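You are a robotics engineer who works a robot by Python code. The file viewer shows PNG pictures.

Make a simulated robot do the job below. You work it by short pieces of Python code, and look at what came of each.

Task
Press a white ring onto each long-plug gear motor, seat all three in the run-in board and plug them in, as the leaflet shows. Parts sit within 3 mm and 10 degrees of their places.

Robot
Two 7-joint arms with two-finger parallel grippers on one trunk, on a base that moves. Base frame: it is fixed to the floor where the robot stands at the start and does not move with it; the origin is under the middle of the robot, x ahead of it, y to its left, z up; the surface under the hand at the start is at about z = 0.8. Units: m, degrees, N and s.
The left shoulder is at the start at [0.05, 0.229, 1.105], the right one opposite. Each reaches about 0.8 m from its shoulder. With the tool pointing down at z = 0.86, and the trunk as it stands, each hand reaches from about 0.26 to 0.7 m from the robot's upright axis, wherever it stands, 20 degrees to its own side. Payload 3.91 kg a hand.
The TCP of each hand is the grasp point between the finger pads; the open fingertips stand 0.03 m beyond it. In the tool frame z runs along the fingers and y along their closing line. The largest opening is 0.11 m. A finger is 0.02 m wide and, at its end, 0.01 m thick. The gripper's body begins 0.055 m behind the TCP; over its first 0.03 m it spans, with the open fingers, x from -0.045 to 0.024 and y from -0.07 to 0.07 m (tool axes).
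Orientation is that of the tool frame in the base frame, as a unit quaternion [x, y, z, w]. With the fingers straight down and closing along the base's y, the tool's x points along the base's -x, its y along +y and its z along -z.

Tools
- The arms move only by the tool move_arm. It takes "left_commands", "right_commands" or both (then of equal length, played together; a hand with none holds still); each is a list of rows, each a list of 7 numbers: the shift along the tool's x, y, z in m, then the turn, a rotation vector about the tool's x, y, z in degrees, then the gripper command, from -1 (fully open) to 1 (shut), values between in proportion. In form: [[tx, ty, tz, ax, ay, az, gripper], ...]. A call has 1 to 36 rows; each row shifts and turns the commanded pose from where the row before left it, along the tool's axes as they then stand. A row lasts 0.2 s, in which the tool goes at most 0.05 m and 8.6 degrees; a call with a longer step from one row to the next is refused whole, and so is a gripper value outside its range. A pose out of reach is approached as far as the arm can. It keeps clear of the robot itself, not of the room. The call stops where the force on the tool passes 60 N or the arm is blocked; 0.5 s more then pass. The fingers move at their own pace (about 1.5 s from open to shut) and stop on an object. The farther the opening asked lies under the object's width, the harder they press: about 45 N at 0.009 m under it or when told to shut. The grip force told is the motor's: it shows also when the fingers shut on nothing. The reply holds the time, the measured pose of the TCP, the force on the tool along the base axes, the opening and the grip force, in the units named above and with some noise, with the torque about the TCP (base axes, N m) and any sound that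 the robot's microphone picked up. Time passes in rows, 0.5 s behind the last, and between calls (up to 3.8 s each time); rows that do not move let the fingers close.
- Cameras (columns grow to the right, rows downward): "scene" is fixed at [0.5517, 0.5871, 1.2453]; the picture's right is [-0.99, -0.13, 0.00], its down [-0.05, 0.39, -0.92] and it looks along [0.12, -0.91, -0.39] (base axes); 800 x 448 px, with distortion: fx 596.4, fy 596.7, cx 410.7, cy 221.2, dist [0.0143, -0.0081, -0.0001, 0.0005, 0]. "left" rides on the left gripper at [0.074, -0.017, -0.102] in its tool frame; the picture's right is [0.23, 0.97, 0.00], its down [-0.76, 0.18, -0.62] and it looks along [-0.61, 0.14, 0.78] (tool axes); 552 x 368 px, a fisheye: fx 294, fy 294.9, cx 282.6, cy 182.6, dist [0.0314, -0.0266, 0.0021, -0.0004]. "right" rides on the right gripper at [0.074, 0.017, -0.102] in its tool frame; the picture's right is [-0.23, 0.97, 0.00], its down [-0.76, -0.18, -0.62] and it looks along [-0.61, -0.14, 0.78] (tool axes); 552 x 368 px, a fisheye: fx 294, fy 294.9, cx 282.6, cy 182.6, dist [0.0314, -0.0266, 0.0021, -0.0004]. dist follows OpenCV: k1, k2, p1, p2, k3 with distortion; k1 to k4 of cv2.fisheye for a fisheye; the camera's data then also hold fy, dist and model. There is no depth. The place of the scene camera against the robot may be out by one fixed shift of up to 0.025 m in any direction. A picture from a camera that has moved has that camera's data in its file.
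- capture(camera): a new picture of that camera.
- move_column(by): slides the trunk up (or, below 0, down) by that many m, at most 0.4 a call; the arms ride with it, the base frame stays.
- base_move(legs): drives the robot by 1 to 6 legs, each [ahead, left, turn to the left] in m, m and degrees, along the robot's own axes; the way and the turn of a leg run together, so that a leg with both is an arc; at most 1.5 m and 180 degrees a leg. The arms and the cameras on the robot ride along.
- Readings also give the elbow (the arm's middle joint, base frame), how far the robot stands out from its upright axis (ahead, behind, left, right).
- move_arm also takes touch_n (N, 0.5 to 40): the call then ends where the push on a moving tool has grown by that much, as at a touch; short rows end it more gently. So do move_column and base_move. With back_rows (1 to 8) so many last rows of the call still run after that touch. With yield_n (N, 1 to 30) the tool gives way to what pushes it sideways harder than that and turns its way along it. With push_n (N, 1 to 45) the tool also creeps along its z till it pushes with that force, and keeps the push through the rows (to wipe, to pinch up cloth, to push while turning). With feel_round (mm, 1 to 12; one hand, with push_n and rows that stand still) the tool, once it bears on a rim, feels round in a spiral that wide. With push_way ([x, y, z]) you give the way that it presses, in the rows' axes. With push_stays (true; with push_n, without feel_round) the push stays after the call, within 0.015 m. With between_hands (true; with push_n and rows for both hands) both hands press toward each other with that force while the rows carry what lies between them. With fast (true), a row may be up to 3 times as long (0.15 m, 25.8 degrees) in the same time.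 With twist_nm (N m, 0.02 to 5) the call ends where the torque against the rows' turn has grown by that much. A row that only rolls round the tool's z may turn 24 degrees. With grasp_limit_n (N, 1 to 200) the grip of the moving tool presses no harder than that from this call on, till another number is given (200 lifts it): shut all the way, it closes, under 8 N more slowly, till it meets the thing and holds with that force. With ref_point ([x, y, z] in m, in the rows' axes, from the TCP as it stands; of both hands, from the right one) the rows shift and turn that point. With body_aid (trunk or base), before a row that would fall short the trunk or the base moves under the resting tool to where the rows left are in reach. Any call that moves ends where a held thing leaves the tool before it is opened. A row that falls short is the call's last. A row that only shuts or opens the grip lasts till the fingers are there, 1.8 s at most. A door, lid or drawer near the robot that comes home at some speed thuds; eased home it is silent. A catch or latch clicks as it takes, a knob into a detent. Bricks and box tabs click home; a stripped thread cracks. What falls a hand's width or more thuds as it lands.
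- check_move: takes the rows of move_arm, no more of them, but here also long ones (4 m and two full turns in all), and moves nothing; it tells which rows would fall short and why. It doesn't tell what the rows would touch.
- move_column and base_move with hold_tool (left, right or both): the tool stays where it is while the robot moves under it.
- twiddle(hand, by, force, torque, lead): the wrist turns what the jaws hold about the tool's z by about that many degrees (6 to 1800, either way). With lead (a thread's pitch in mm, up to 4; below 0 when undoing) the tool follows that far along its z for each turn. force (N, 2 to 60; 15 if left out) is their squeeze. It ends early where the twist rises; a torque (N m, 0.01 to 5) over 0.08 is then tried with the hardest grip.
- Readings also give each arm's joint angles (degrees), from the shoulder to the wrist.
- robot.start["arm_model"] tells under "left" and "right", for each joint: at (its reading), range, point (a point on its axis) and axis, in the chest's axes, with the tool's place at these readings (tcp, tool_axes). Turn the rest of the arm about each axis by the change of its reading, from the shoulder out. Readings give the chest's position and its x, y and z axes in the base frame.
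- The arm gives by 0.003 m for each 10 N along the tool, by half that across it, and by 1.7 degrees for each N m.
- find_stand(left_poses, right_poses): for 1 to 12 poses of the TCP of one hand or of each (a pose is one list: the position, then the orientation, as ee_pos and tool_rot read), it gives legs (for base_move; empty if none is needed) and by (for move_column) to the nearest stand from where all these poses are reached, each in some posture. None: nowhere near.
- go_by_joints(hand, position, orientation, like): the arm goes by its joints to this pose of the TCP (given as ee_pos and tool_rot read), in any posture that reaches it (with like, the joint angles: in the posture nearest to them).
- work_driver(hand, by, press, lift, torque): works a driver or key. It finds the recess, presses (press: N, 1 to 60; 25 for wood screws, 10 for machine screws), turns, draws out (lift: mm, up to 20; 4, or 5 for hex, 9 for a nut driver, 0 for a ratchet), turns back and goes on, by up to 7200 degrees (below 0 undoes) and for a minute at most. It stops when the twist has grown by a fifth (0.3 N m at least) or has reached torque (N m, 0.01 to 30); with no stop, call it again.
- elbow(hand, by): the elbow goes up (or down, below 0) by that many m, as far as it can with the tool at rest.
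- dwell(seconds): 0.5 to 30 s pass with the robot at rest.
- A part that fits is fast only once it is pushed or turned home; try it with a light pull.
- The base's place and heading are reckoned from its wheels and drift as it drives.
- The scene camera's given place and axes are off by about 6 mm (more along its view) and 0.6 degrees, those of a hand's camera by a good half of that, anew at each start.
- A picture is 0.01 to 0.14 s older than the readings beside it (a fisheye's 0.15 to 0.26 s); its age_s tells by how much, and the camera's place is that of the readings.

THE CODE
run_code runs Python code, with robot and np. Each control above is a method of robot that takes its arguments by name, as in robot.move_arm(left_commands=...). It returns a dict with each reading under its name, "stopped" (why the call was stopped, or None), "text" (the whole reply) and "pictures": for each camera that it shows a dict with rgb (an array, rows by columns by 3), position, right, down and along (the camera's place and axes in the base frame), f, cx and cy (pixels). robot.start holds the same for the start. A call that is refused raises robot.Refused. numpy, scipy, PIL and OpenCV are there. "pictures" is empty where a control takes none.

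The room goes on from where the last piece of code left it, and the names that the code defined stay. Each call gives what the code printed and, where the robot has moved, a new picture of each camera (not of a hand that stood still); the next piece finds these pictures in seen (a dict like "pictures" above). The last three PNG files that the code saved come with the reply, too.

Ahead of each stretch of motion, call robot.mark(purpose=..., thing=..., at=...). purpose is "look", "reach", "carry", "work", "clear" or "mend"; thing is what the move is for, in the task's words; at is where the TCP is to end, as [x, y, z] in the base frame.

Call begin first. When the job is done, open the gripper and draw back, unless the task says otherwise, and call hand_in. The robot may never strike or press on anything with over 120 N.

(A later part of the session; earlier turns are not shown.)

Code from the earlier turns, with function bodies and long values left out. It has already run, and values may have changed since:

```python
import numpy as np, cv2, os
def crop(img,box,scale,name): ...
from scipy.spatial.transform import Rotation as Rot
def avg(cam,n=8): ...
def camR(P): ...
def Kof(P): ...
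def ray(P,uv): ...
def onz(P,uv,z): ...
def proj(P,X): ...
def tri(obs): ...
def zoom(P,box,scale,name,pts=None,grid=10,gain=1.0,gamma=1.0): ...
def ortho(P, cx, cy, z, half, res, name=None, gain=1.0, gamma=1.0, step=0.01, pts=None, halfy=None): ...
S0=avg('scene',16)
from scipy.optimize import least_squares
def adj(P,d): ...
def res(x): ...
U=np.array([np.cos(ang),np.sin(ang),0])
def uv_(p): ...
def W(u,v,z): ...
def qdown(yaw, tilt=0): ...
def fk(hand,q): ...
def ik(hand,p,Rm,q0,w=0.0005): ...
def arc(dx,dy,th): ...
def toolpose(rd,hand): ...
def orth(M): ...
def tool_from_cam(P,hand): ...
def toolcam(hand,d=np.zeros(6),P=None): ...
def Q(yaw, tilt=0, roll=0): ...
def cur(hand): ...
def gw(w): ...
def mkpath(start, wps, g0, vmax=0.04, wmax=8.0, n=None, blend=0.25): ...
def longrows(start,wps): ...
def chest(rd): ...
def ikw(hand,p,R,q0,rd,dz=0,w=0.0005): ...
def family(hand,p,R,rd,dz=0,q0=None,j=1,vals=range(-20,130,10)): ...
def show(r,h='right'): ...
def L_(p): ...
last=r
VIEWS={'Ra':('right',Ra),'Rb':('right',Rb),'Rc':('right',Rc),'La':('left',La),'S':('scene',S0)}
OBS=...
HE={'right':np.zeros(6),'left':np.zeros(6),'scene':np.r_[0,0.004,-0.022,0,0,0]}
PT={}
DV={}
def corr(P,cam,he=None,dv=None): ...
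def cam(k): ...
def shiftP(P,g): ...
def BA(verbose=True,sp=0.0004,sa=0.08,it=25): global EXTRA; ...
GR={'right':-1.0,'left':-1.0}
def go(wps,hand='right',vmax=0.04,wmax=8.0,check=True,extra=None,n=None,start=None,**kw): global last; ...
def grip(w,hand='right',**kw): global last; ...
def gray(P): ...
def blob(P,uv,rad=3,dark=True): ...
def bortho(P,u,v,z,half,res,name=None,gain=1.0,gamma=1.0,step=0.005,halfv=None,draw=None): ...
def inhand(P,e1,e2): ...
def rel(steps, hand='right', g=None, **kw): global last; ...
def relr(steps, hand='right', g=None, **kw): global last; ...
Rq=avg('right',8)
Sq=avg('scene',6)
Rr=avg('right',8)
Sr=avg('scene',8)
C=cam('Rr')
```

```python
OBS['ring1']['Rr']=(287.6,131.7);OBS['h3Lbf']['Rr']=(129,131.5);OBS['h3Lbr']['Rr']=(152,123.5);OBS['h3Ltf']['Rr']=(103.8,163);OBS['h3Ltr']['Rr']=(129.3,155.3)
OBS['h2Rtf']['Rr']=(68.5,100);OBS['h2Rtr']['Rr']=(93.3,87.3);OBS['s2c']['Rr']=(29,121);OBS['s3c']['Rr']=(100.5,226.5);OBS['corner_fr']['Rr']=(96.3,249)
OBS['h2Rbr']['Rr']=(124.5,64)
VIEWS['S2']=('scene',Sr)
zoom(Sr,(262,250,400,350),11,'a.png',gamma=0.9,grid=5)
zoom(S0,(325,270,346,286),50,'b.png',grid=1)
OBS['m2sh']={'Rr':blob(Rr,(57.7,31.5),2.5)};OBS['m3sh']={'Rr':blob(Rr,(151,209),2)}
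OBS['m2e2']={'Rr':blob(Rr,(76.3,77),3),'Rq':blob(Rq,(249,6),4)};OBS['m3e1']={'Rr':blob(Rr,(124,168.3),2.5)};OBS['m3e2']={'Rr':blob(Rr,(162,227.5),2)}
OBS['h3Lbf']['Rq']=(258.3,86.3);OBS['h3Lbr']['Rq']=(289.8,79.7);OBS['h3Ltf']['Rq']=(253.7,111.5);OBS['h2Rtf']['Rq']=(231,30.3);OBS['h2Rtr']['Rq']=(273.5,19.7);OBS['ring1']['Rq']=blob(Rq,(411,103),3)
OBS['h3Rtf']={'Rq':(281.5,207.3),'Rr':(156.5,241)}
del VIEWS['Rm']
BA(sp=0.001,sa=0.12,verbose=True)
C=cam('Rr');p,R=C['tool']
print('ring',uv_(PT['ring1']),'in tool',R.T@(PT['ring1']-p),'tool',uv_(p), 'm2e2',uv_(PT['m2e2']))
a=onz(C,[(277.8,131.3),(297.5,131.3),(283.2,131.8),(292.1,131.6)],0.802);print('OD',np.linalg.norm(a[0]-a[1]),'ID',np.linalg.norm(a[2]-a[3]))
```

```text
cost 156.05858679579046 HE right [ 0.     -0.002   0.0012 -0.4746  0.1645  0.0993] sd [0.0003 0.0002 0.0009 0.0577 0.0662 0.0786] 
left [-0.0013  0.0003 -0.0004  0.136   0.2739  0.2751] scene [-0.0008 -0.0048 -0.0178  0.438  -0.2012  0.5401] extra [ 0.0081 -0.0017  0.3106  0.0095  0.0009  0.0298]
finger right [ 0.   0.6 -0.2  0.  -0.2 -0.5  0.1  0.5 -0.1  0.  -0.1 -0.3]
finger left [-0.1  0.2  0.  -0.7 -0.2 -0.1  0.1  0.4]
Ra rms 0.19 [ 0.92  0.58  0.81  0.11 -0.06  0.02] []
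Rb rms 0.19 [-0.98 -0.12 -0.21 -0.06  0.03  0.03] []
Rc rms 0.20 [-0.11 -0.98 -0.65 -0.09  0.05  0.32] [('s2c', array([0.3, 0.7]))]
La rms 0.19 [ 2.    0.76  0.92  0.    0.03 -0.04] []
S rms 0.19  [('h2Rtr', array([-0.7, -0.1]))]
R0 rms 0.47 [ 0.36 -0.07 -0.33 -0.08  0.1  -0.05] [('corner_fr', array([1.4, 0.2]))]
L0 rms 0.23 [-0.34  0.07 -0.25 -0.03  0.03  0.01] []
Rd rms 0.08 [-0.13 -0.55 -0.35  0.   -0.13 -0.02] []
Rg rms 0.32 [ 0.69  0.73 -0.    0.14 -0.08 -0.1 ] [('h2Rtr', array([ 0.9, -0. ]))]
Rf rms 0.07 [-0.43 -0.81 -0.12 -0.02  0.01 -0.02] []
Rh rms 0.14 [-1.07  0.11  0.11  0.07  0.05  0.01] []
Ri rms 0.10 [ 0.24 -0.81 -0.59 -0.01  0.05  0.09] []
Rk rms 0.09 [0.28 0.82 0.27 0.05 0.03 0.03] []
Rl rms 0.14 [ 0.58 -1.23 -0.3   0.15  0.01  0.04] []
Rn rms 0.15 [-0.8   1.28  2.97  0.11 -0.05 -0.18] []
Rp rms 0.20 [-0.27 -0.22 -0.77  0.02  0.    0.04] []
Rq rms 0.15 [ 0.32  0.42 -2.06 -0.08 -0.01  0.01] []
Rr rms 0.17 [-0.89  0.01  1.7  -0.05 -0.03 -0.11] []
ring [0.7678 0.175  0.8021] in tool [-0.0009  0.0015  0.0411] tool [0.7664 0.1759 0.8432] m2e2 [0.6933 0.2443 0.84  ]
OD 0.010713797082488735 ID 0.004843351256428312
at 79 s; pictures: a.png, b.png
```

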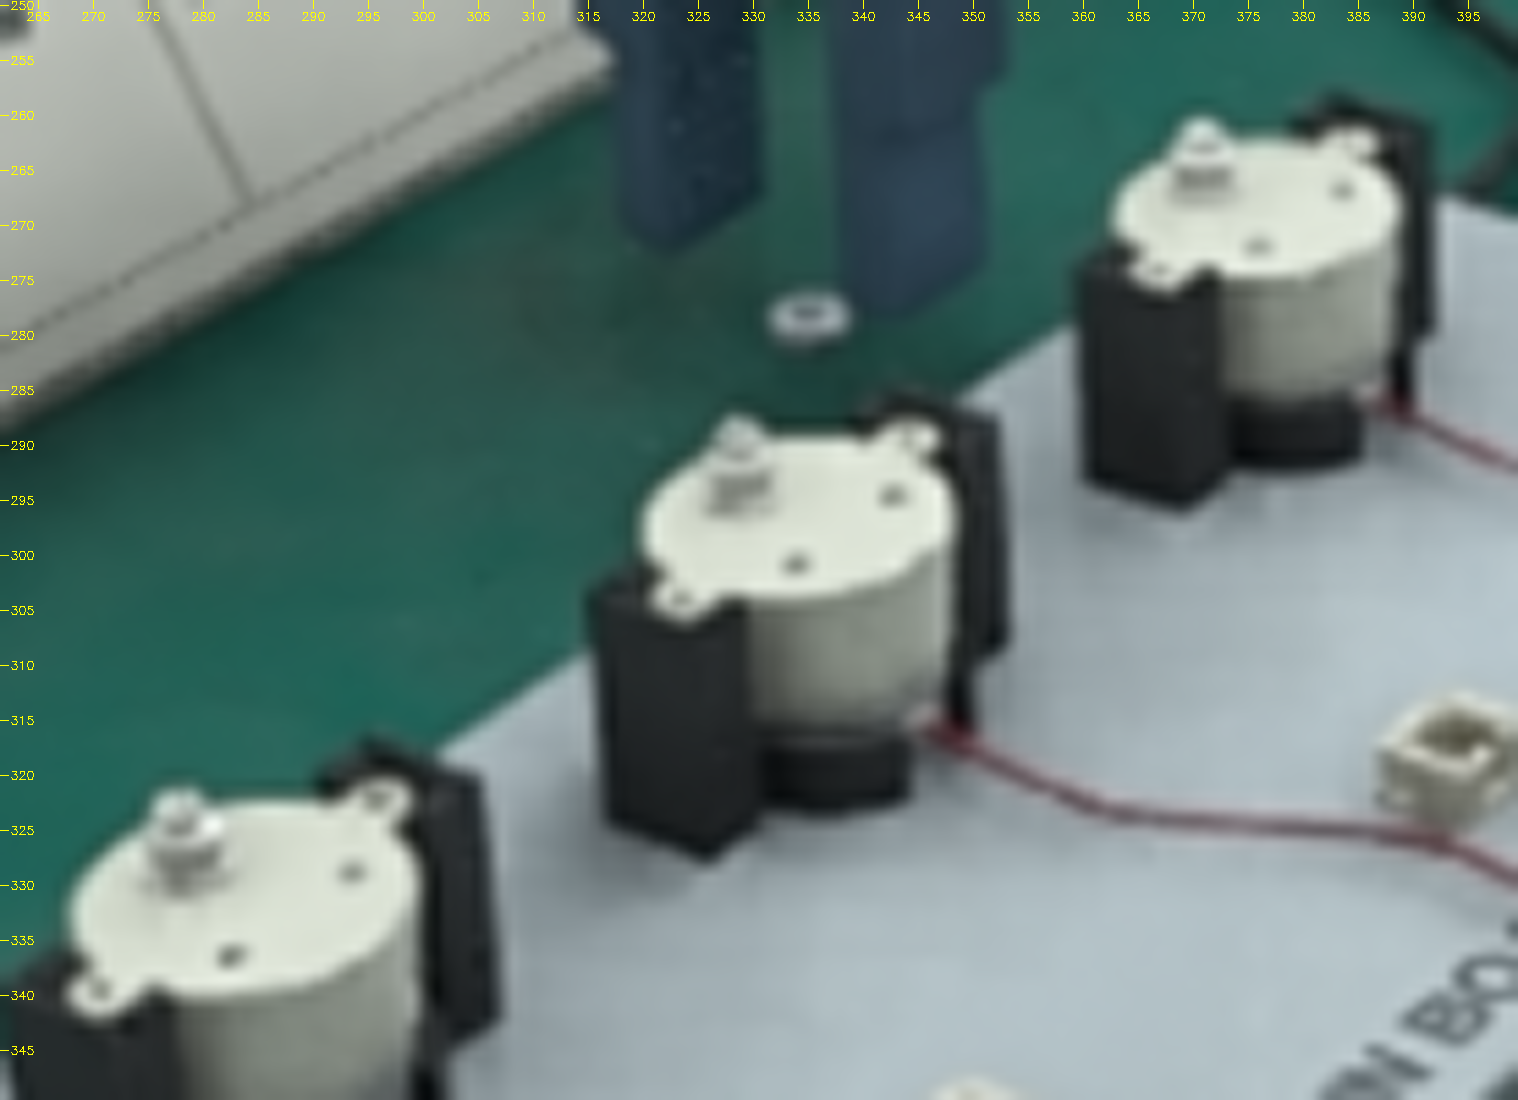

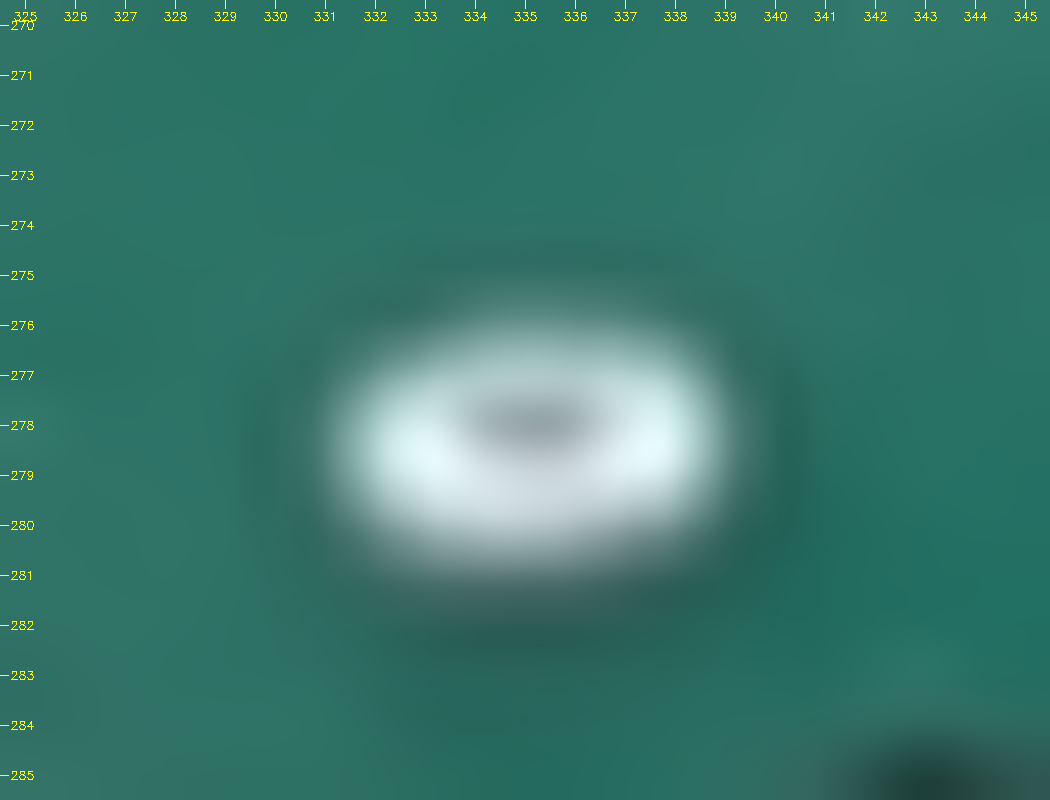

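```python
robot.mark(purpose='reach',thing='white ring',at=L_(W(0.7678,0.175,0.830)))
r=relr([(0.001,-0.0006,-0.004),(0.0004,-0.0003,-0.004)]+[(0,0,-0.0015)]*8,g=gw(0.02),touch_n=3)
Rs=avg('right',6);zoom(Rs,(235,105,340,175),12,'c.png',grid=5)
```

```text
{'stopped': "stopped in row 9 (right hand): the force on the tool changed by as much as was asked; the commanded pose now lies on the row's line, as far along as the tool got", 'right_ee_pos': [0.7695, -0.1603, 0.8292], 'right_force': [-0.5, 1.1, 0.8], 'right_moment': [-0.03, -0.02, -0.01], 'right_gripper_width': 0.0199, 'right_grip_force': 0.1, 'right_joint angles': [85.6, 19.0, -119.7, 88.5, -93.8, 58.9, -17.2]}
[] [("right joints allow a turn about the tool's z of", [190.0, -150.0]), ('stopped in row 9 (right hand)', "the force on the tool changed by as much as was asked; the commanded pose now lies on the row's line, as far along as the tool got")]
at [0.7662 0.1749 0.8292] moved mm [ -0.9819  -1.3588 -12.3503] deg [ 0.0277 -0.0482  0.0397]
at 81 s; pictures: scene, right, c.png
```

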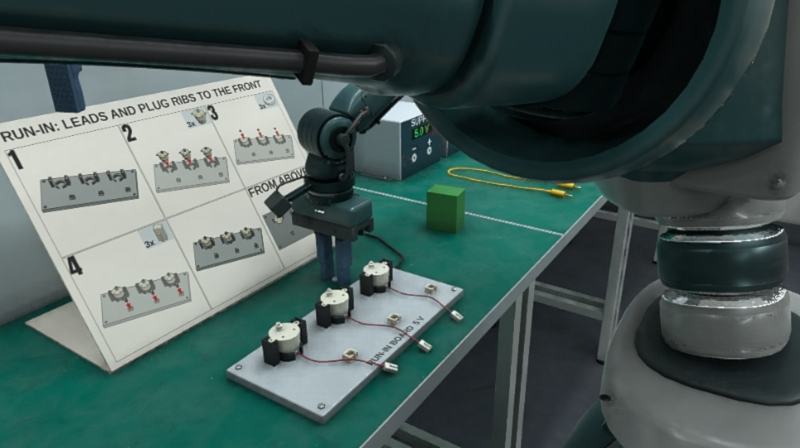

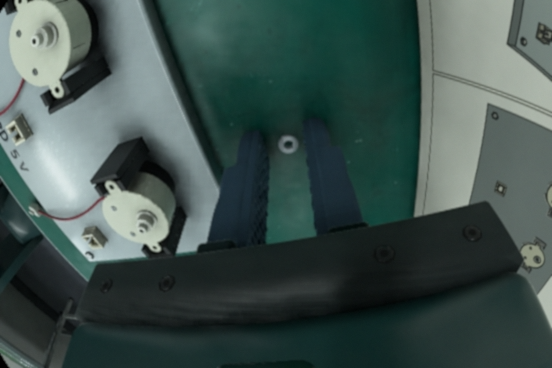

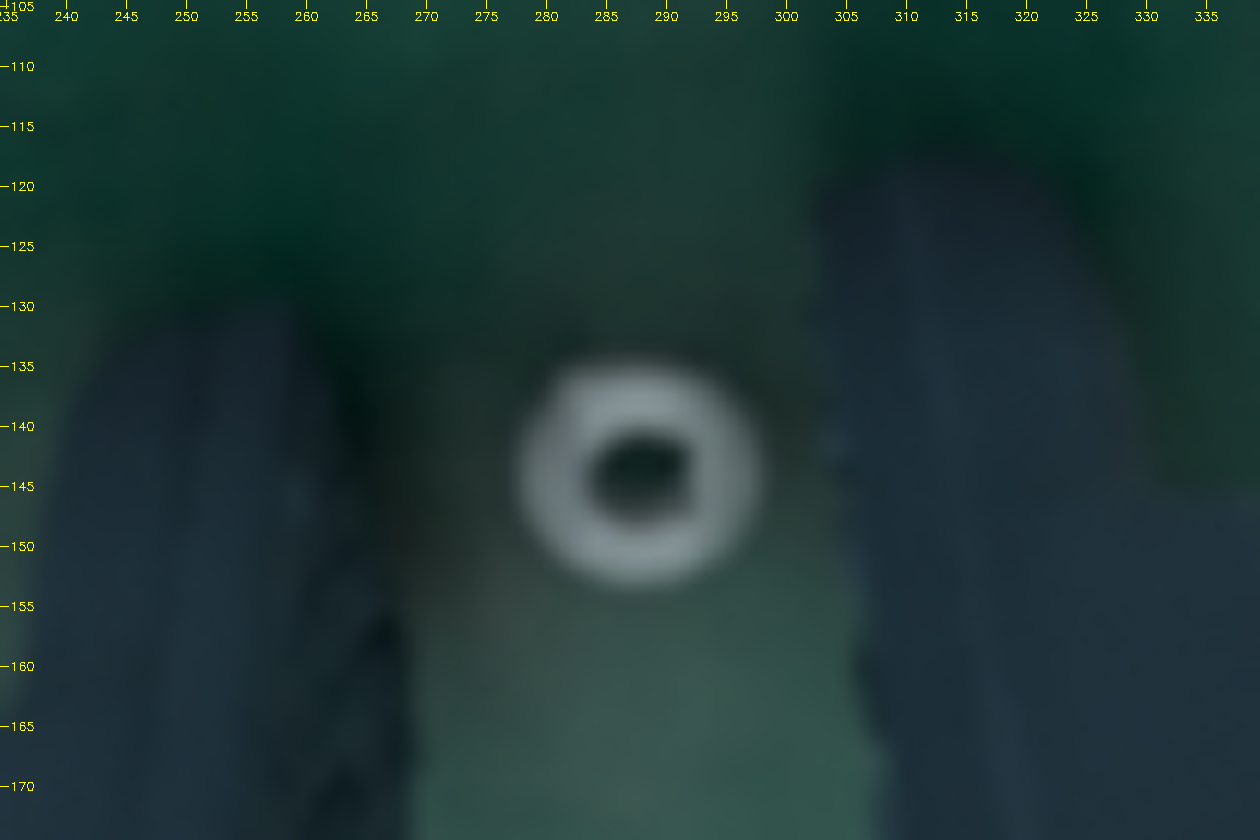

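```python
Rs=avg('right',6)
r=grip(0.0)
Rt=avg('right',6);zoom(Rt,(245,110,330,175),12,'a.png',grid=5,gamma=0.7)
OBS['m3sh']['S2']=(370.7,261.7);OBS['m2sh']['S2']=(328.7,288.7);OBS['m1sh']['S2']=(277.7,322.7)
OBS['m3e1']['S2']=(366.8,274.2);OBS['m3e2']['S2']=(384.5,262.5);OBS['m2e2']['S2']=(344.2,289.3)
for k in ('m3sh','m2sh','m3e1','m3e2'):
    X,e=tri([(cam(v),uv) for v,uv in OBS[k].items()]);print(k,uv_(X),e)
if r['right_gripper_width']>0.006:
    robot.mark(purpose='carry',thing='white ring',at=L_(W(0.7012,0.1755,0.874)))
    r=go([(W(0.766,0.175,0.88),Q(-89.7),1),(W(0.74,0.175,0.892),Q(-89.7),1),(W(0.7012,0.1755,0.886),Q(-89.7),1)],vmax=0.018)
```

```text
{'stopped': None, 'right_ee_pos': [0.7695, -0.1603, 0.8293], 'right_force': [-0.8, 0.1, 0.4], 'right_moment': [-0.01, -0.01, -0.01], 'right_gripper_width': 0.0085, 'right_grip_force': 44.5, 'right_joint angles': [85.6, 19.0, -119.7, 88.5, -93.8, 58.9, -17.2]}
[] [('left_mean force', [0.19, -0.23, -0.08]), ('right_mean force', [-0.19, -0.28, 0.52]), ("right joints allow a turn about the tool's z of", [190.0, -150.0])]
m3sh [0.7007 0.1759 0.8483] [array([ 0. , -0.3]), array([ 0.1, -0.1])]
m2sh [0.7011 0.2647 0.8487] [array([ 0. , -0.1]), array([ 0., -0.])]
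m3e1 [0.6928 0.1962 0.8402] [array([-0. ,  0.2]), array([-0.1,  0.1])]
m3e2 [0.6925 0.155  0.8399] [array([-0. ,  0.1]), array([-0.,  0.])]
{'stopped': None, 'right_ee_pos': [0.7134, -0.1336, 0.8877], 'right_force': [0.3, 0.4, -0.9], 'right_moment': [0.02, 0.01, -0.03], 'right_gripper_width': 0.0084, 'right_grip_force': 45.5, 'right_joint angles': [92.8, 24.0, -118.4, 108.2, -96.4, 63.3, -3.8]}
[] [("right joints allow a turn about the tool's z of", [180.0, -160.0])]
rows 9 at [0.7038 0.1772 0.8863] err mm [2.6002 1.6962 0.3248] deg [ 0.0053  0.0373 -0.2808]
at 84 s; pictures: scene, right, a.png
```

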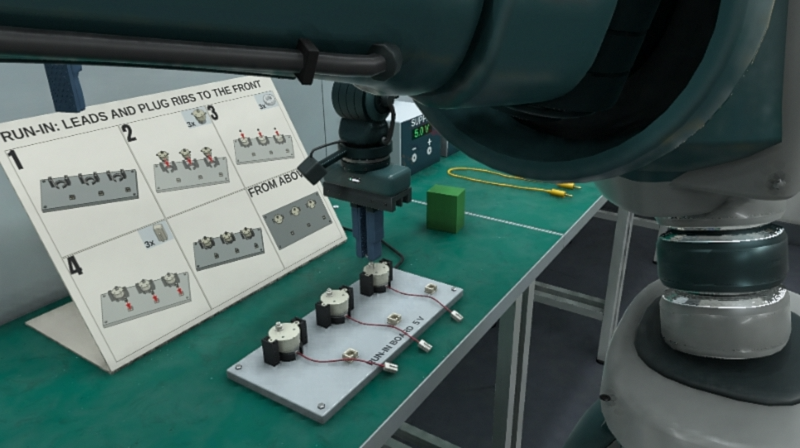

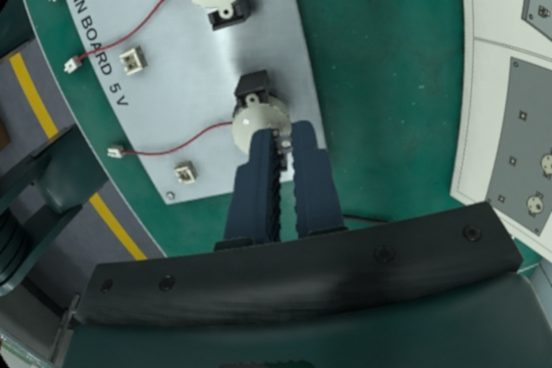

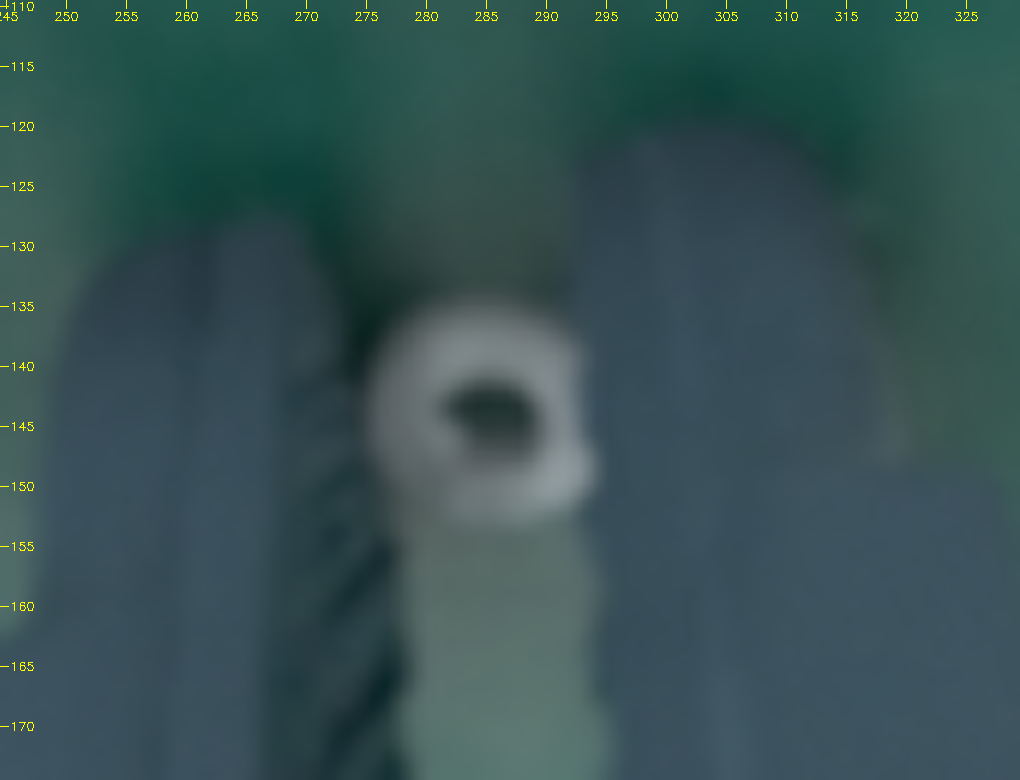

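```python
Ru=avg('right',10);Su=avg('scene',8);VIEWS['Ru']=('right',Ru);C=cam('Ru')
for k in ('h3Lbf','h3Lbr','h3Ltf','h3Ltr','s2c','s3c','h2Rtf','h2Rtr','screw_fr','corner_fr','m2e2'):print(k,proj(C,PT[k]))
zoom(Ru,(225,60,320,175),12,'a.png',grid=5,gamma=0.7);zoom(Ru,(110,0,270,210),7,'b.png',gamma=0.8);zoom(Su,(350,235,400,290),20,'c.png',grid=5,gamma=0.8)
```

```text
h3Lbf [244.8521  75.9645]
h3Lbr [269.8991  69.5989]
h3Ltf [238.6069  93.562 ]
h3Ltr [268.0523  86.1086]
s2c [133.8134  61.5448]
s3c [187.7906 175.2804]
h2Rtf [218.0297  31.0585]
h2Rtr [249.7383  21.5875]
screw_fr [173.1321 195.9619]
corner_fr [169.2736 204.9279]
m2e2 [231.0387  11.9274]
at 84 s; pictures: a.png, b.png, c.png
```

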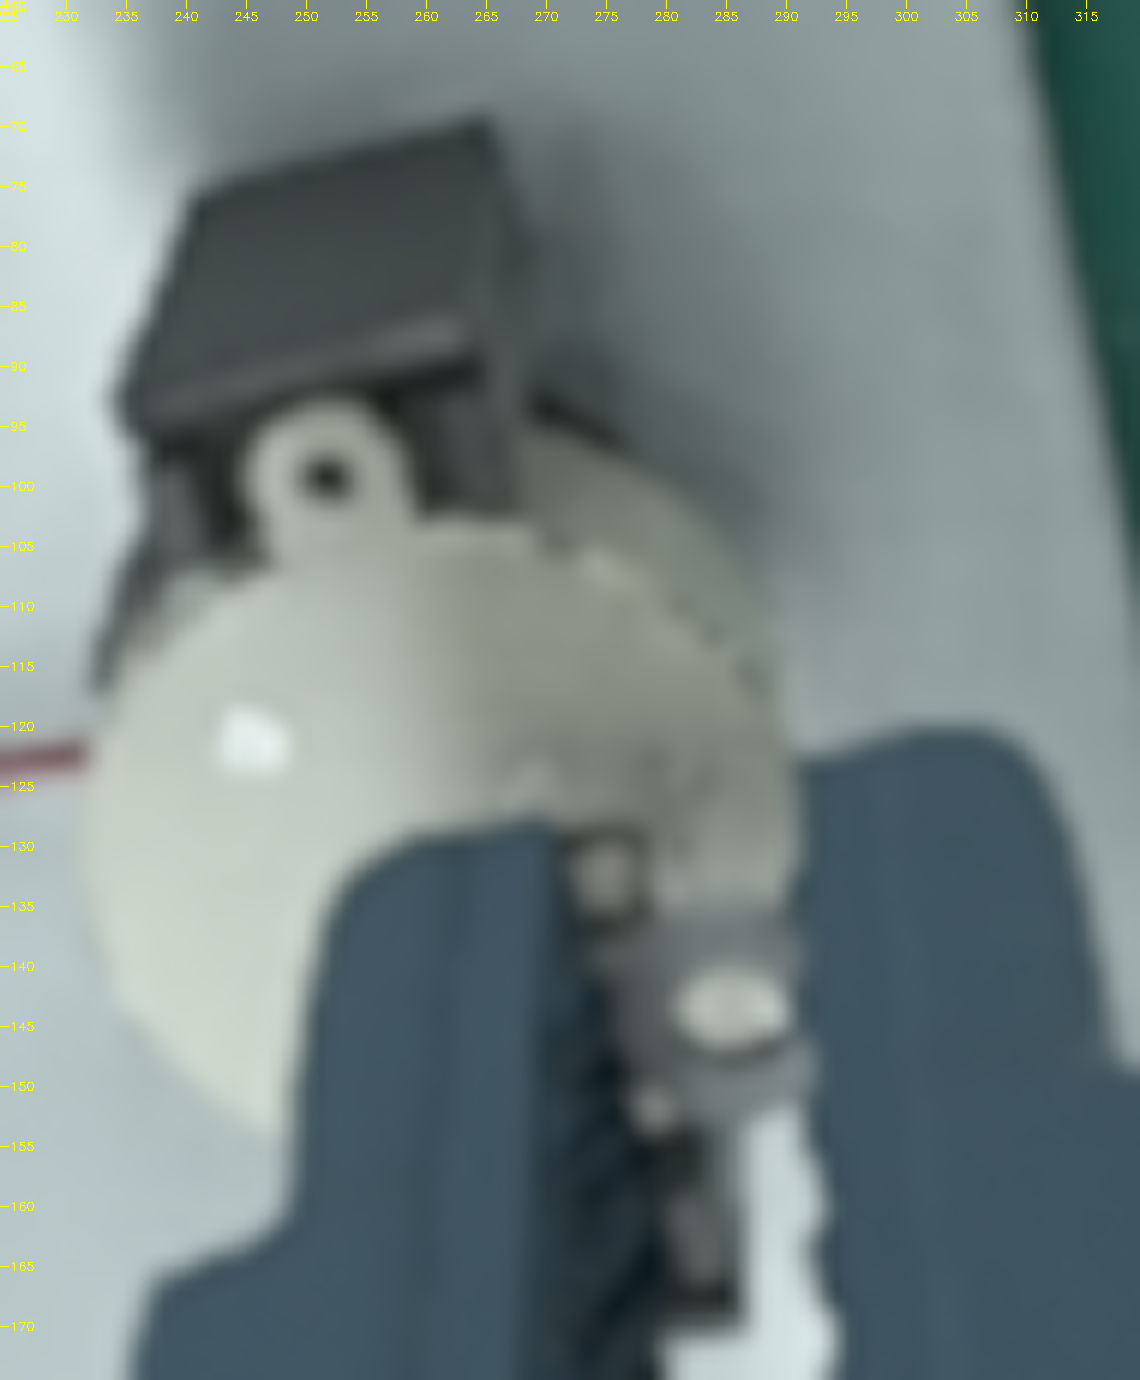

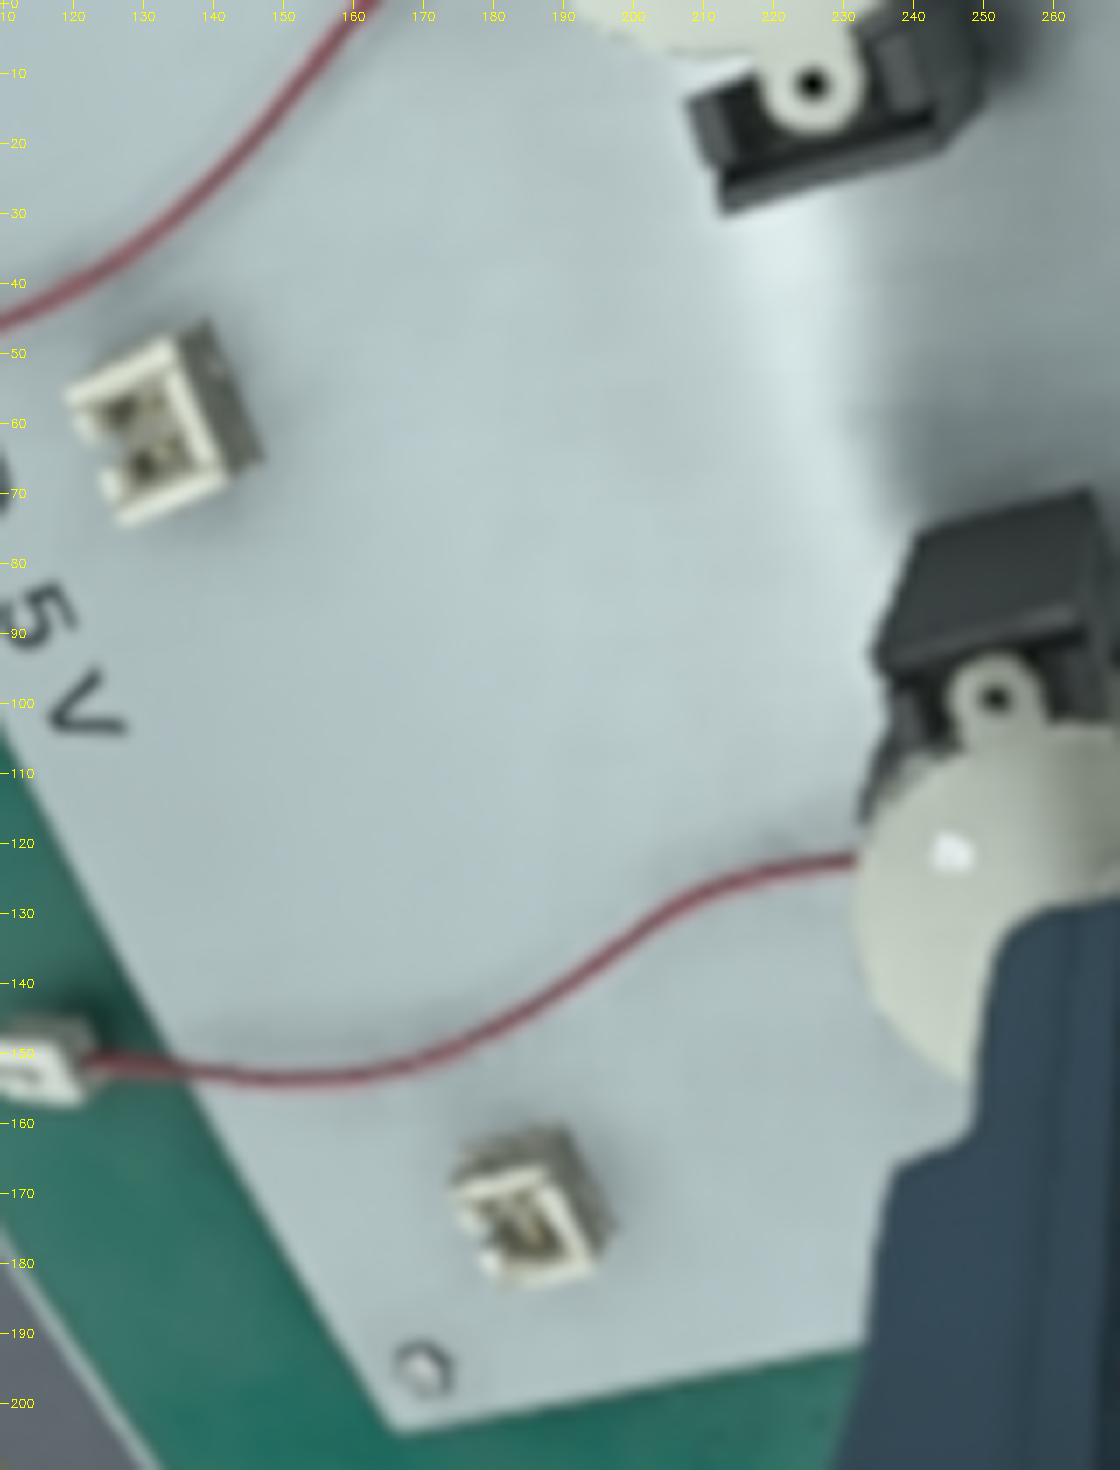

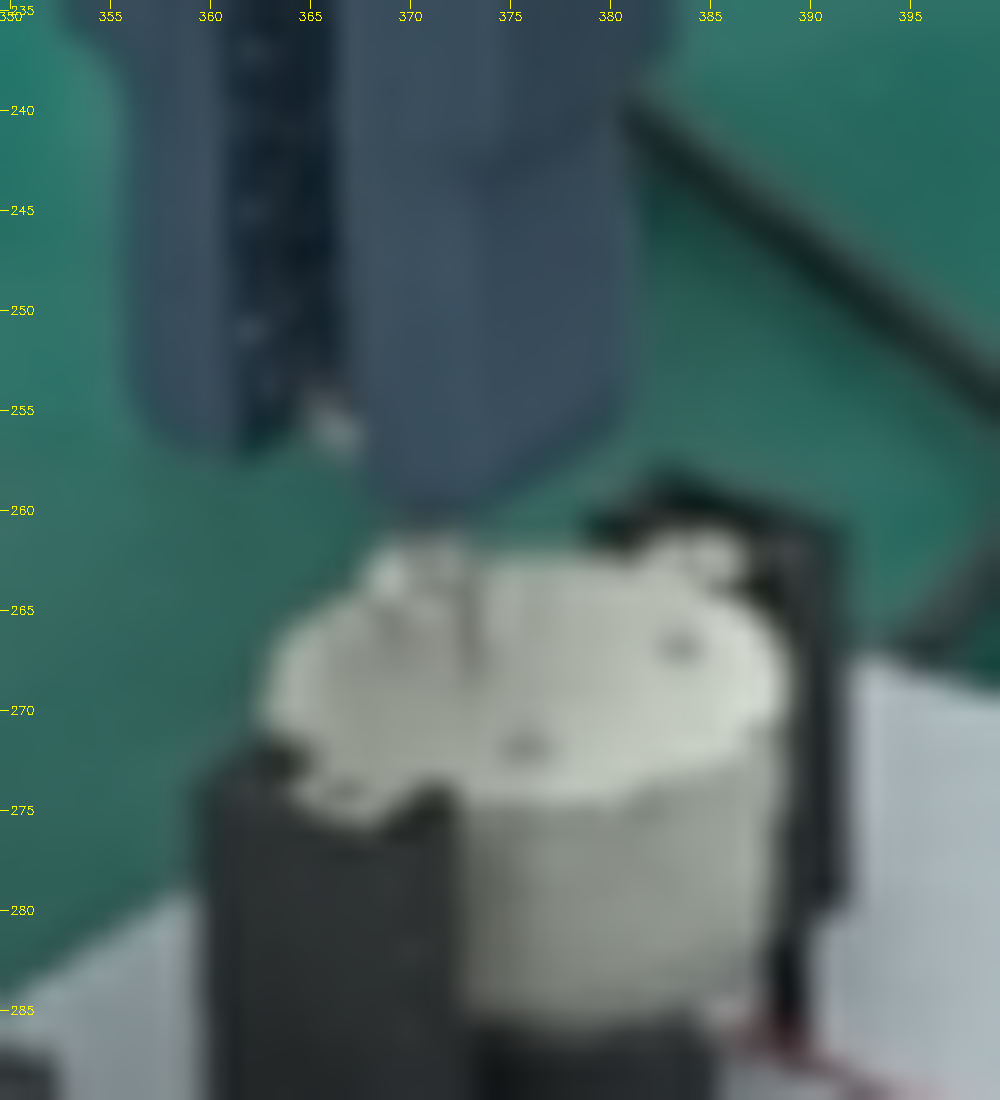

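```python
def loc(P,obs,hand='right',sp=0.003,sa=0.12,quiet=False):
    ks=list(obs);X=np.array([PT[k] for k in ks]);uv=np.array([obs[k] for k in ks],float)
    def f(d): return np.r_[((proj(corr(P,hand,None,d),X).reshape(-1,2)-uv)/0.3).ravel(),d[:3]/sp,d[3:]/sa]
    s=least_squares(f,np.zeros(6),x_scale=[.001]*3+[.1]*3,loss='soft_l1',f_scale=2)
    C=corr(P,hand,None,s.x);e=proj(C,X).reshape(-1,2)-uv
    if not quiet: print('dv mm',uv_(s.x[:3])*1000,s.x[3:],'rms %.2f'%np.sqrt((e**2).mean()),{k:tuple(np.round(x,1)) for k,x in zip(ks,e) if np.abs(x).max()>0.6})
    return C
def intool(px,z,hand='right'):
    TC=toolcam(hand,HE[hand]);d=ray(TC,px)[0];o=TC['position'];return o+d*(z-o[2])/d[2]
ob={'h3Lbf':(240.5,75.7),'h3Lbr':(265.3,69),'h3Ltf':(233.5,93),'s2c':(130.3,61.2),'s3c':(184.5,175),'h2Rtf':(212.7,30.7),'h2Rtr':(244.7,21.2),'screw_fr':(170,195.2),'corner_fr':(165.7,204.7),'m2e2':blob(Ru,(225.6,11.5),3.5),'m3e1':blob(Ru,(251.7,99.2),3)}
for k,v in ob.items(): OBS[k]['Ru']=v
BA(sp=0.0013,sa=0.12,verbose=False)
C=cam('Ru');p,R=C['tool'];print(DV['Ru'])
C2=loc(Ru,ob);print(uv_(C2['tool'][0]),uv_(p))
rh=intool((285.3,143.7),0.029);print('ring in tool',rh,'world',uv_(p+R@rh))
for k in('m3sh','m3e1','m3e2','m2sh','m2e2','m1sh'):print(k,uv_(PT[k]))
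print('shaft px',proj(C,PT['m3sh']))
```

```text
cost 158.04253441695676 HE right [ 0.     -0.002   0.0012 -0.4728  0.1573  0.091 ] sd [0.0004 0.0002 0.0009 0.0578 0.0666 0.0858] 
left [-0.0013  0.0004 -0.0004  0.1578  0.2886  0.2777] scene [-0.0008 -0.0046 -0.0181  0.4176 -0.1909  0.5364] extra [ 0.008  -0.0015  0.3123  0.0095  0.0008  0.0298]
[ 0.0017 -0.0017  0.0001 -0.0055 -0.049   0.0779]
dv mm [ 2.2888 -0.8568  0.0567] [ 0.0001 -0.0395  0.076 ] rms 0.16 {}
[0.7061 0.1763 0.8864] [0.7061 0.1763 0.8864]
ring in tool [-0.001 -0.     0.029] world [0.706  0.1754 0.8574]
m3sh [0.7005 0.1759 0.8484]
m3e1 [0.6929 0.1963 0.8402]
m3e2 [0.6924 0.1551 0.8398]
m2sh [0.7009 0.2647 0.8487]
m2e2 [0.6931 0.2443 0.84  ]
m1sh [0.6999 0.356  0.8488]
shaft px [274.6945 136.3745]
at 84 s; pictures: none, as the robot has not moved
```

```python
robot.mark(purpose='carry',thing='white ring',at=L_(W(0.7006,0.1765,0.880)))
r=relr([(-0.002,0.0001,-0.0015),(-0.0022,0.0001,-0.0025),(-0.0012,0.0001,-0.002)])
```

```text
{'stopped': None, 'right_ee_pos': [0.7092, -0.13, 0.8809], 'right_force': [0.1, -0.1, -0.4], 'right_moment': [0.0, 0.02, -0.01], 'right_gripper_width': 0.0084, 'right_grip_force': 44.6, 'right_joint angles': [92.1, 23.7, -118.9, 108.6, -97.6, 62.9, -2.7]}
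[] [("right joints allow a turn about the tool's z of", [180.0, -170.0])]
at [0.6995 0.1779 0.88  ] moved mm [-4.3475  0.6567 -6.3284] deg [-0.0279  0.1173  0.0333]
at 85 s; pictures: scene, right
```

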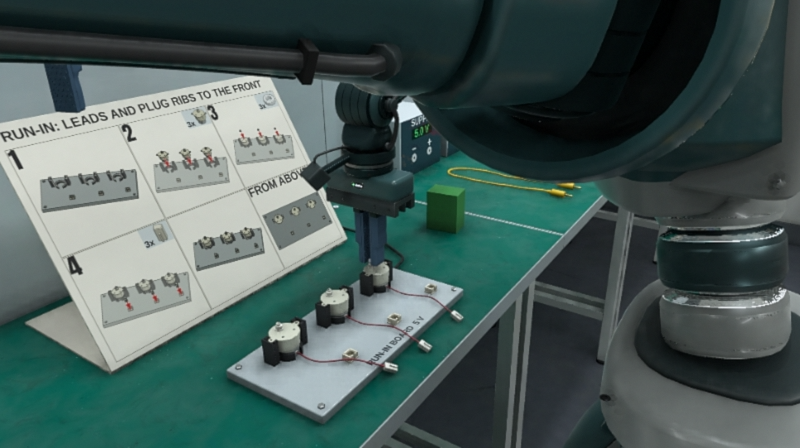

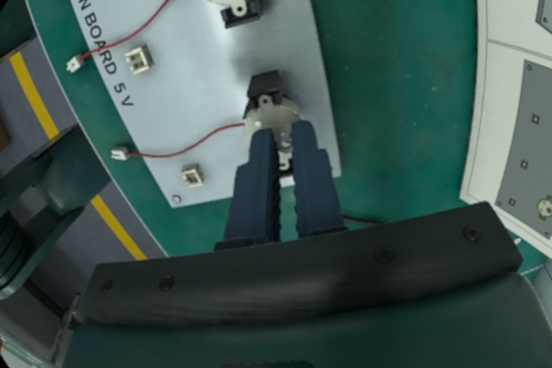

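```python
def track(Cref,obs,P,Cguess,half=6,srch=7):
    # re-find reference features in picture P, warping each patch as a level plane at its own height
    g0=gray(Cref);g1=gray(P);out={}
    for k,uv in obs.items():
        X=PT[k];c=proj(Cguess,X);x0,y0=int(round(c[0])),int(round(c[1]))
        if x0-half-srch<0 or y0-half-srch<0 or x0+half+srch>=g1.shape[1] or y0+half+srch>=g1.shape[0]: 
            s=int(min(x0,y0,g1.shape[1]-1-x0,g1.shape[0]-1-y0)-half)
            if s<3: continue
        else: s=srch
        ys,xs=np.mgrid[-half:half+1,-half:half+1]
        Pw=onz(Cguess,np.c_[xs.ravel()+c[0],ys.ravel()+c[1]],X[2]);m=(proj(Cref,Pw)+(np.array(uv)-proj(Cref,X))).reshape(2*half+1,2*half+1,2).astype(np.float32)
        T=cv2.remap(g0,m[...,0],m[...,1],cv2.INTER_CUBIC,borderMode=cv2.BORDER_REPLICATE)
        S=g1[y0-half-s:y0+half+s+1,x0-half-s:x0+half+s+1]
        M=cv2.matchTemplate(S,T,cv2.TM_CCOEFF_NORMED);j,i=np.unravel_index(M.argmax(),M.shape)
        if M[j,i]<0.85 or i in(0,M.shape[1]-1) or j in(0,M.shape[0]-1): continue
        ii=np.array([[a,b] for b in(-1,0,1) for a in(-1,0,1)]);z=np.array([M[j+b,i+a] for a,b in ii])
        co=np.linalg.lstsq(np.c_[ii[:,0]**2,ii[:,0]*ii[:,1],ii[:,1]**2,ii,np.ones(9)],z,rcond=None)[0]
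        d=np.linalg.solve([[2*co[0],co[1]],[co[1],2*co[2]]],-co[3:5])
        if np.abs(d).max()>1: continue
        out[k]=(x0-s+i+d[0],y0-s+j+d[1])
    return out
def reloc(Cref,obs,P,hand='right',**kw):
    G=corr(P,hand);o=track(Cref,obs,P,G,srch=9)
    G=loc(P,o,hand,quiet=True);o=track(Cref,obs,P,G,srch=3);print(len(o),'of',len(obs),end=' ')
    return loc(P,o,hand,**kw),o
Rv=avg('right',10);Cv,ov=reloc(cam('Ru'),ob,Rv);p,R=Cv['tool']
print('ring',uv_(p+R@rh),'shaft',uv_(PT['m3sh']),'shaft px',proj(Cv,PT['m3sh']))
zoom(Rv,(235,85,320,175),13,'a.png',grid=5,gamma=0.7)
```

```text
11 of 11 dv mm [-0.5745 -1.2753  0.9205] [ 0.0741 -0.1011  0.0357] rms 0.26 {'h3Lbf': (np.float64(-0.2), np.float64(-0.6)), 'corner_fr': (np.float64(0.6), np.float64(-0.3))}
ring [0.6988 0.1756 0.8519] shaft [0.7005 0.1759 0.8484] shaft px [288.2527 139.1588]
at 85 s; pictures: a.png
```

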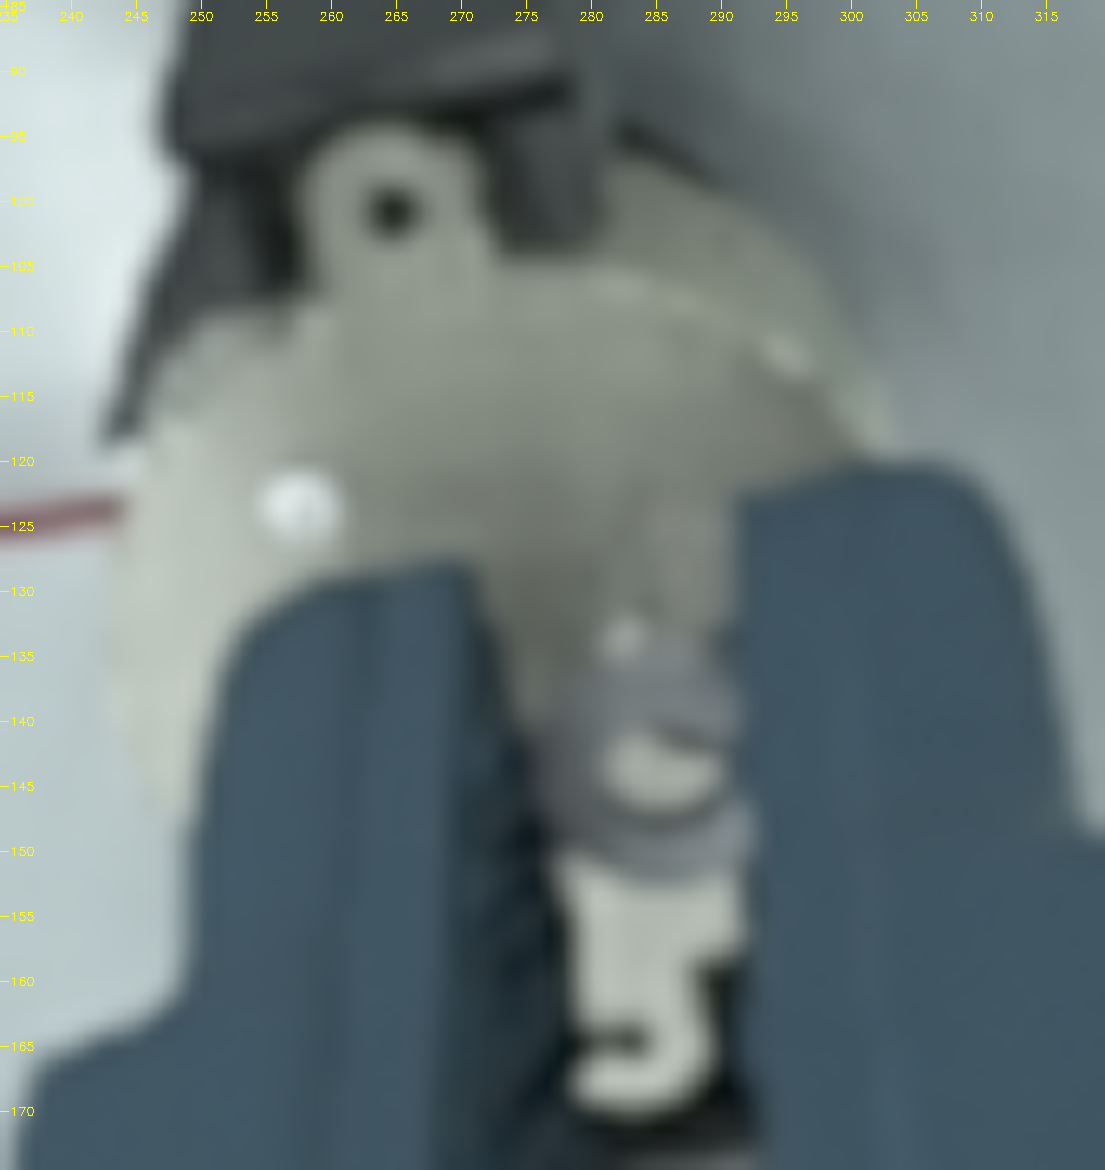

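```python
r=relr([(0.0009,0.0001,-0.0007),(0.0008,0.0001,-0.0008),(0,0,0)])
```

```text
{'stopped': None, 'right_ee_pos': [0.7094, -0.1295, 0.8789], 'right_force': [-0.6, -0.2, 0.1], 'right_moment': [-0.03, 0.02, -0.01], 'right_gripper_width': 0.0084, 'right_grip_force': 44.8, 'right_joint angles': [91.8, 23.6, -118.9, 108.3, -97.7, 62.8, -2.8]}
[] [("right joints allow a turn about the tool's z of", [180.0, -170.0])]
at [0.6995 0.177  0.8788] moved mm [ 0.0719 -0.8865 -1.1688] deg [ 0.0399 -0.0564  0.0707]
at 86 s; pictures: scene
```

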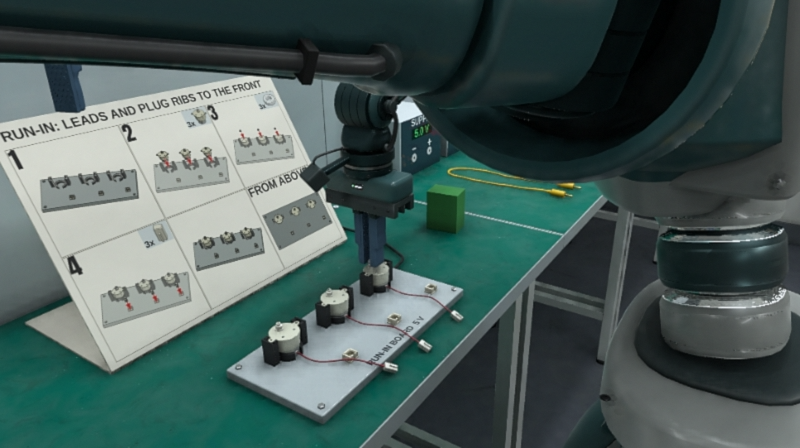

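```python
Rw=avg('right',10);Cw,ow=reloc(Cv,ov,Rw);p,R=Cw['tool']
print('ring',uv_(p+R@rh),'shaft',uv_(PT['m3sh']),'shaft px',proj(Cw,PT['m3sh']))
zoom(Rw,(235,85,320,175),13,'a.png',grid=5,gamma=0.7)
```

```text
11 of 11 dv mm [ 0.0182  0.6309 -0.4837] [ 0.0684 -0.1089 -0.0868] rms 0.41 {'h3Lbf': (np.float64(-0.1), np.float64(-0.7)), 'm3e1': (np.float64(-1.3), np.float64(0.6))}
ring [0.6995 0.1767 0.8493] shaft [0.7005 0.1759 0.8484] shaft px [287.4735 143.6317]
at 86 s; pictures: a.png
```

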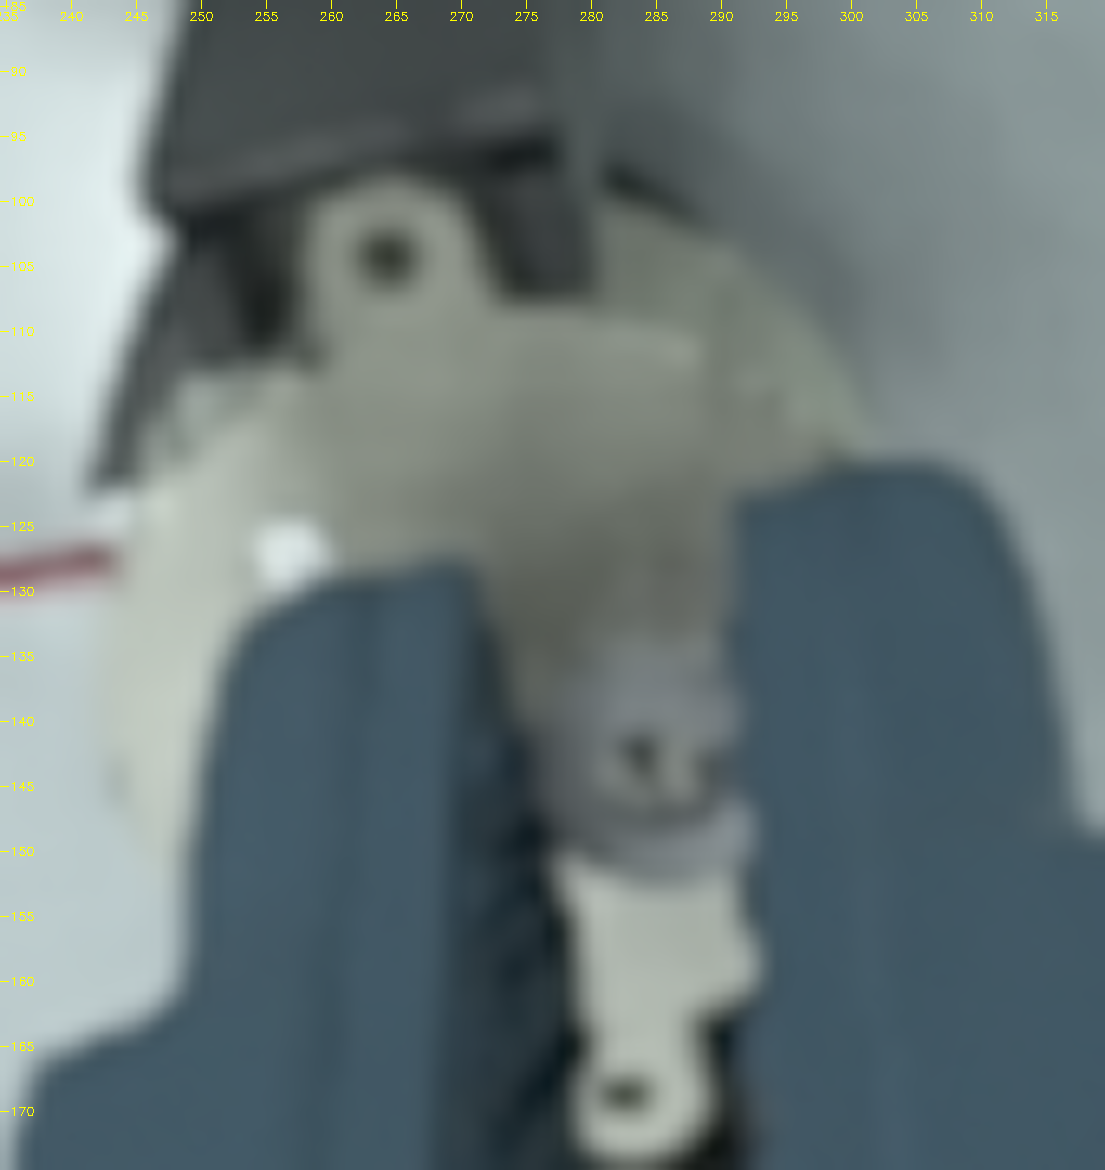

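```python
SH=None
for nm,(a,b,s) in {'A':('Ae1','Ae2','Ash'),'B':('Be1','Be2','Bsh'),'m3':('m3e1','m3e2','m3sh')}.items():
    c=(PT[a]+PT[b])/2;e=PT[a]-PT[b];e/=np.linalg.norm(e);d=PT[s]-c;print(nm,d@e,np.linalg.norm((d-(d@e)*e)[:2]),d[2],np.linalg.norm(PT[a]-PT[b]))
def shaft_from_ears(C,e1,e2,z=0.840):
    a=onz(C,[e1,e2],z);c=a.mean(0);e=a[0]-a[1];L=np.linalg.norm(e);e/=L;n=np.array([e[1],-e[0],0])
    if n@U<0:n=-n
    return c+n*0.0081+[0,0,0.0084],L
for Cx,P,a,b in ((Cv,Rv,(264.7,100.7),(282.5,164.6)),(Cw,Rw,(264.4,104.3),(282.7,168.7))):
    e1=blob(P,a,3);e2=blob(P,b,2.3);s,L=shaft_from_ears(Cx,e1,e2);p,R=Cx['tool']
    print(e1,e2,'shaft',uv_(s),L,'ring',uv_(p+R@rh),'px',proj(Cx,s))
```

```text
A -0.00020150589489671846 0.008086985868916331 0.008099014407596972 0.04134696360767426
B -4.518487634107408e-05 0.008066485273542517 0.008471771590215171 0.041057172046757975
m3 0.00034667108249576863 0.00784093873380471 0.008349262009803127 0.041261528184126796
(np.float64(264.77), np.float64(100.84)) (np.float64(281.33), np.float64(164.58)) shaft [0.7005 0.1756 0.8484] 0.04066696154173163 ring [0.6988 0.1756 0.8519] px [288.4502 139.5678]
(np.float64(264.33), np.float64(104.24)) (np.float64(282.49), np.float64(168.69)) shaft [0.7013 0.1758 0.8484] 0.041111445746262125 ring [0.6995 0.1767 0.8493] px [289.0254 143.4296]
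at 86 s; pictures: none, as the robot has not moved
```

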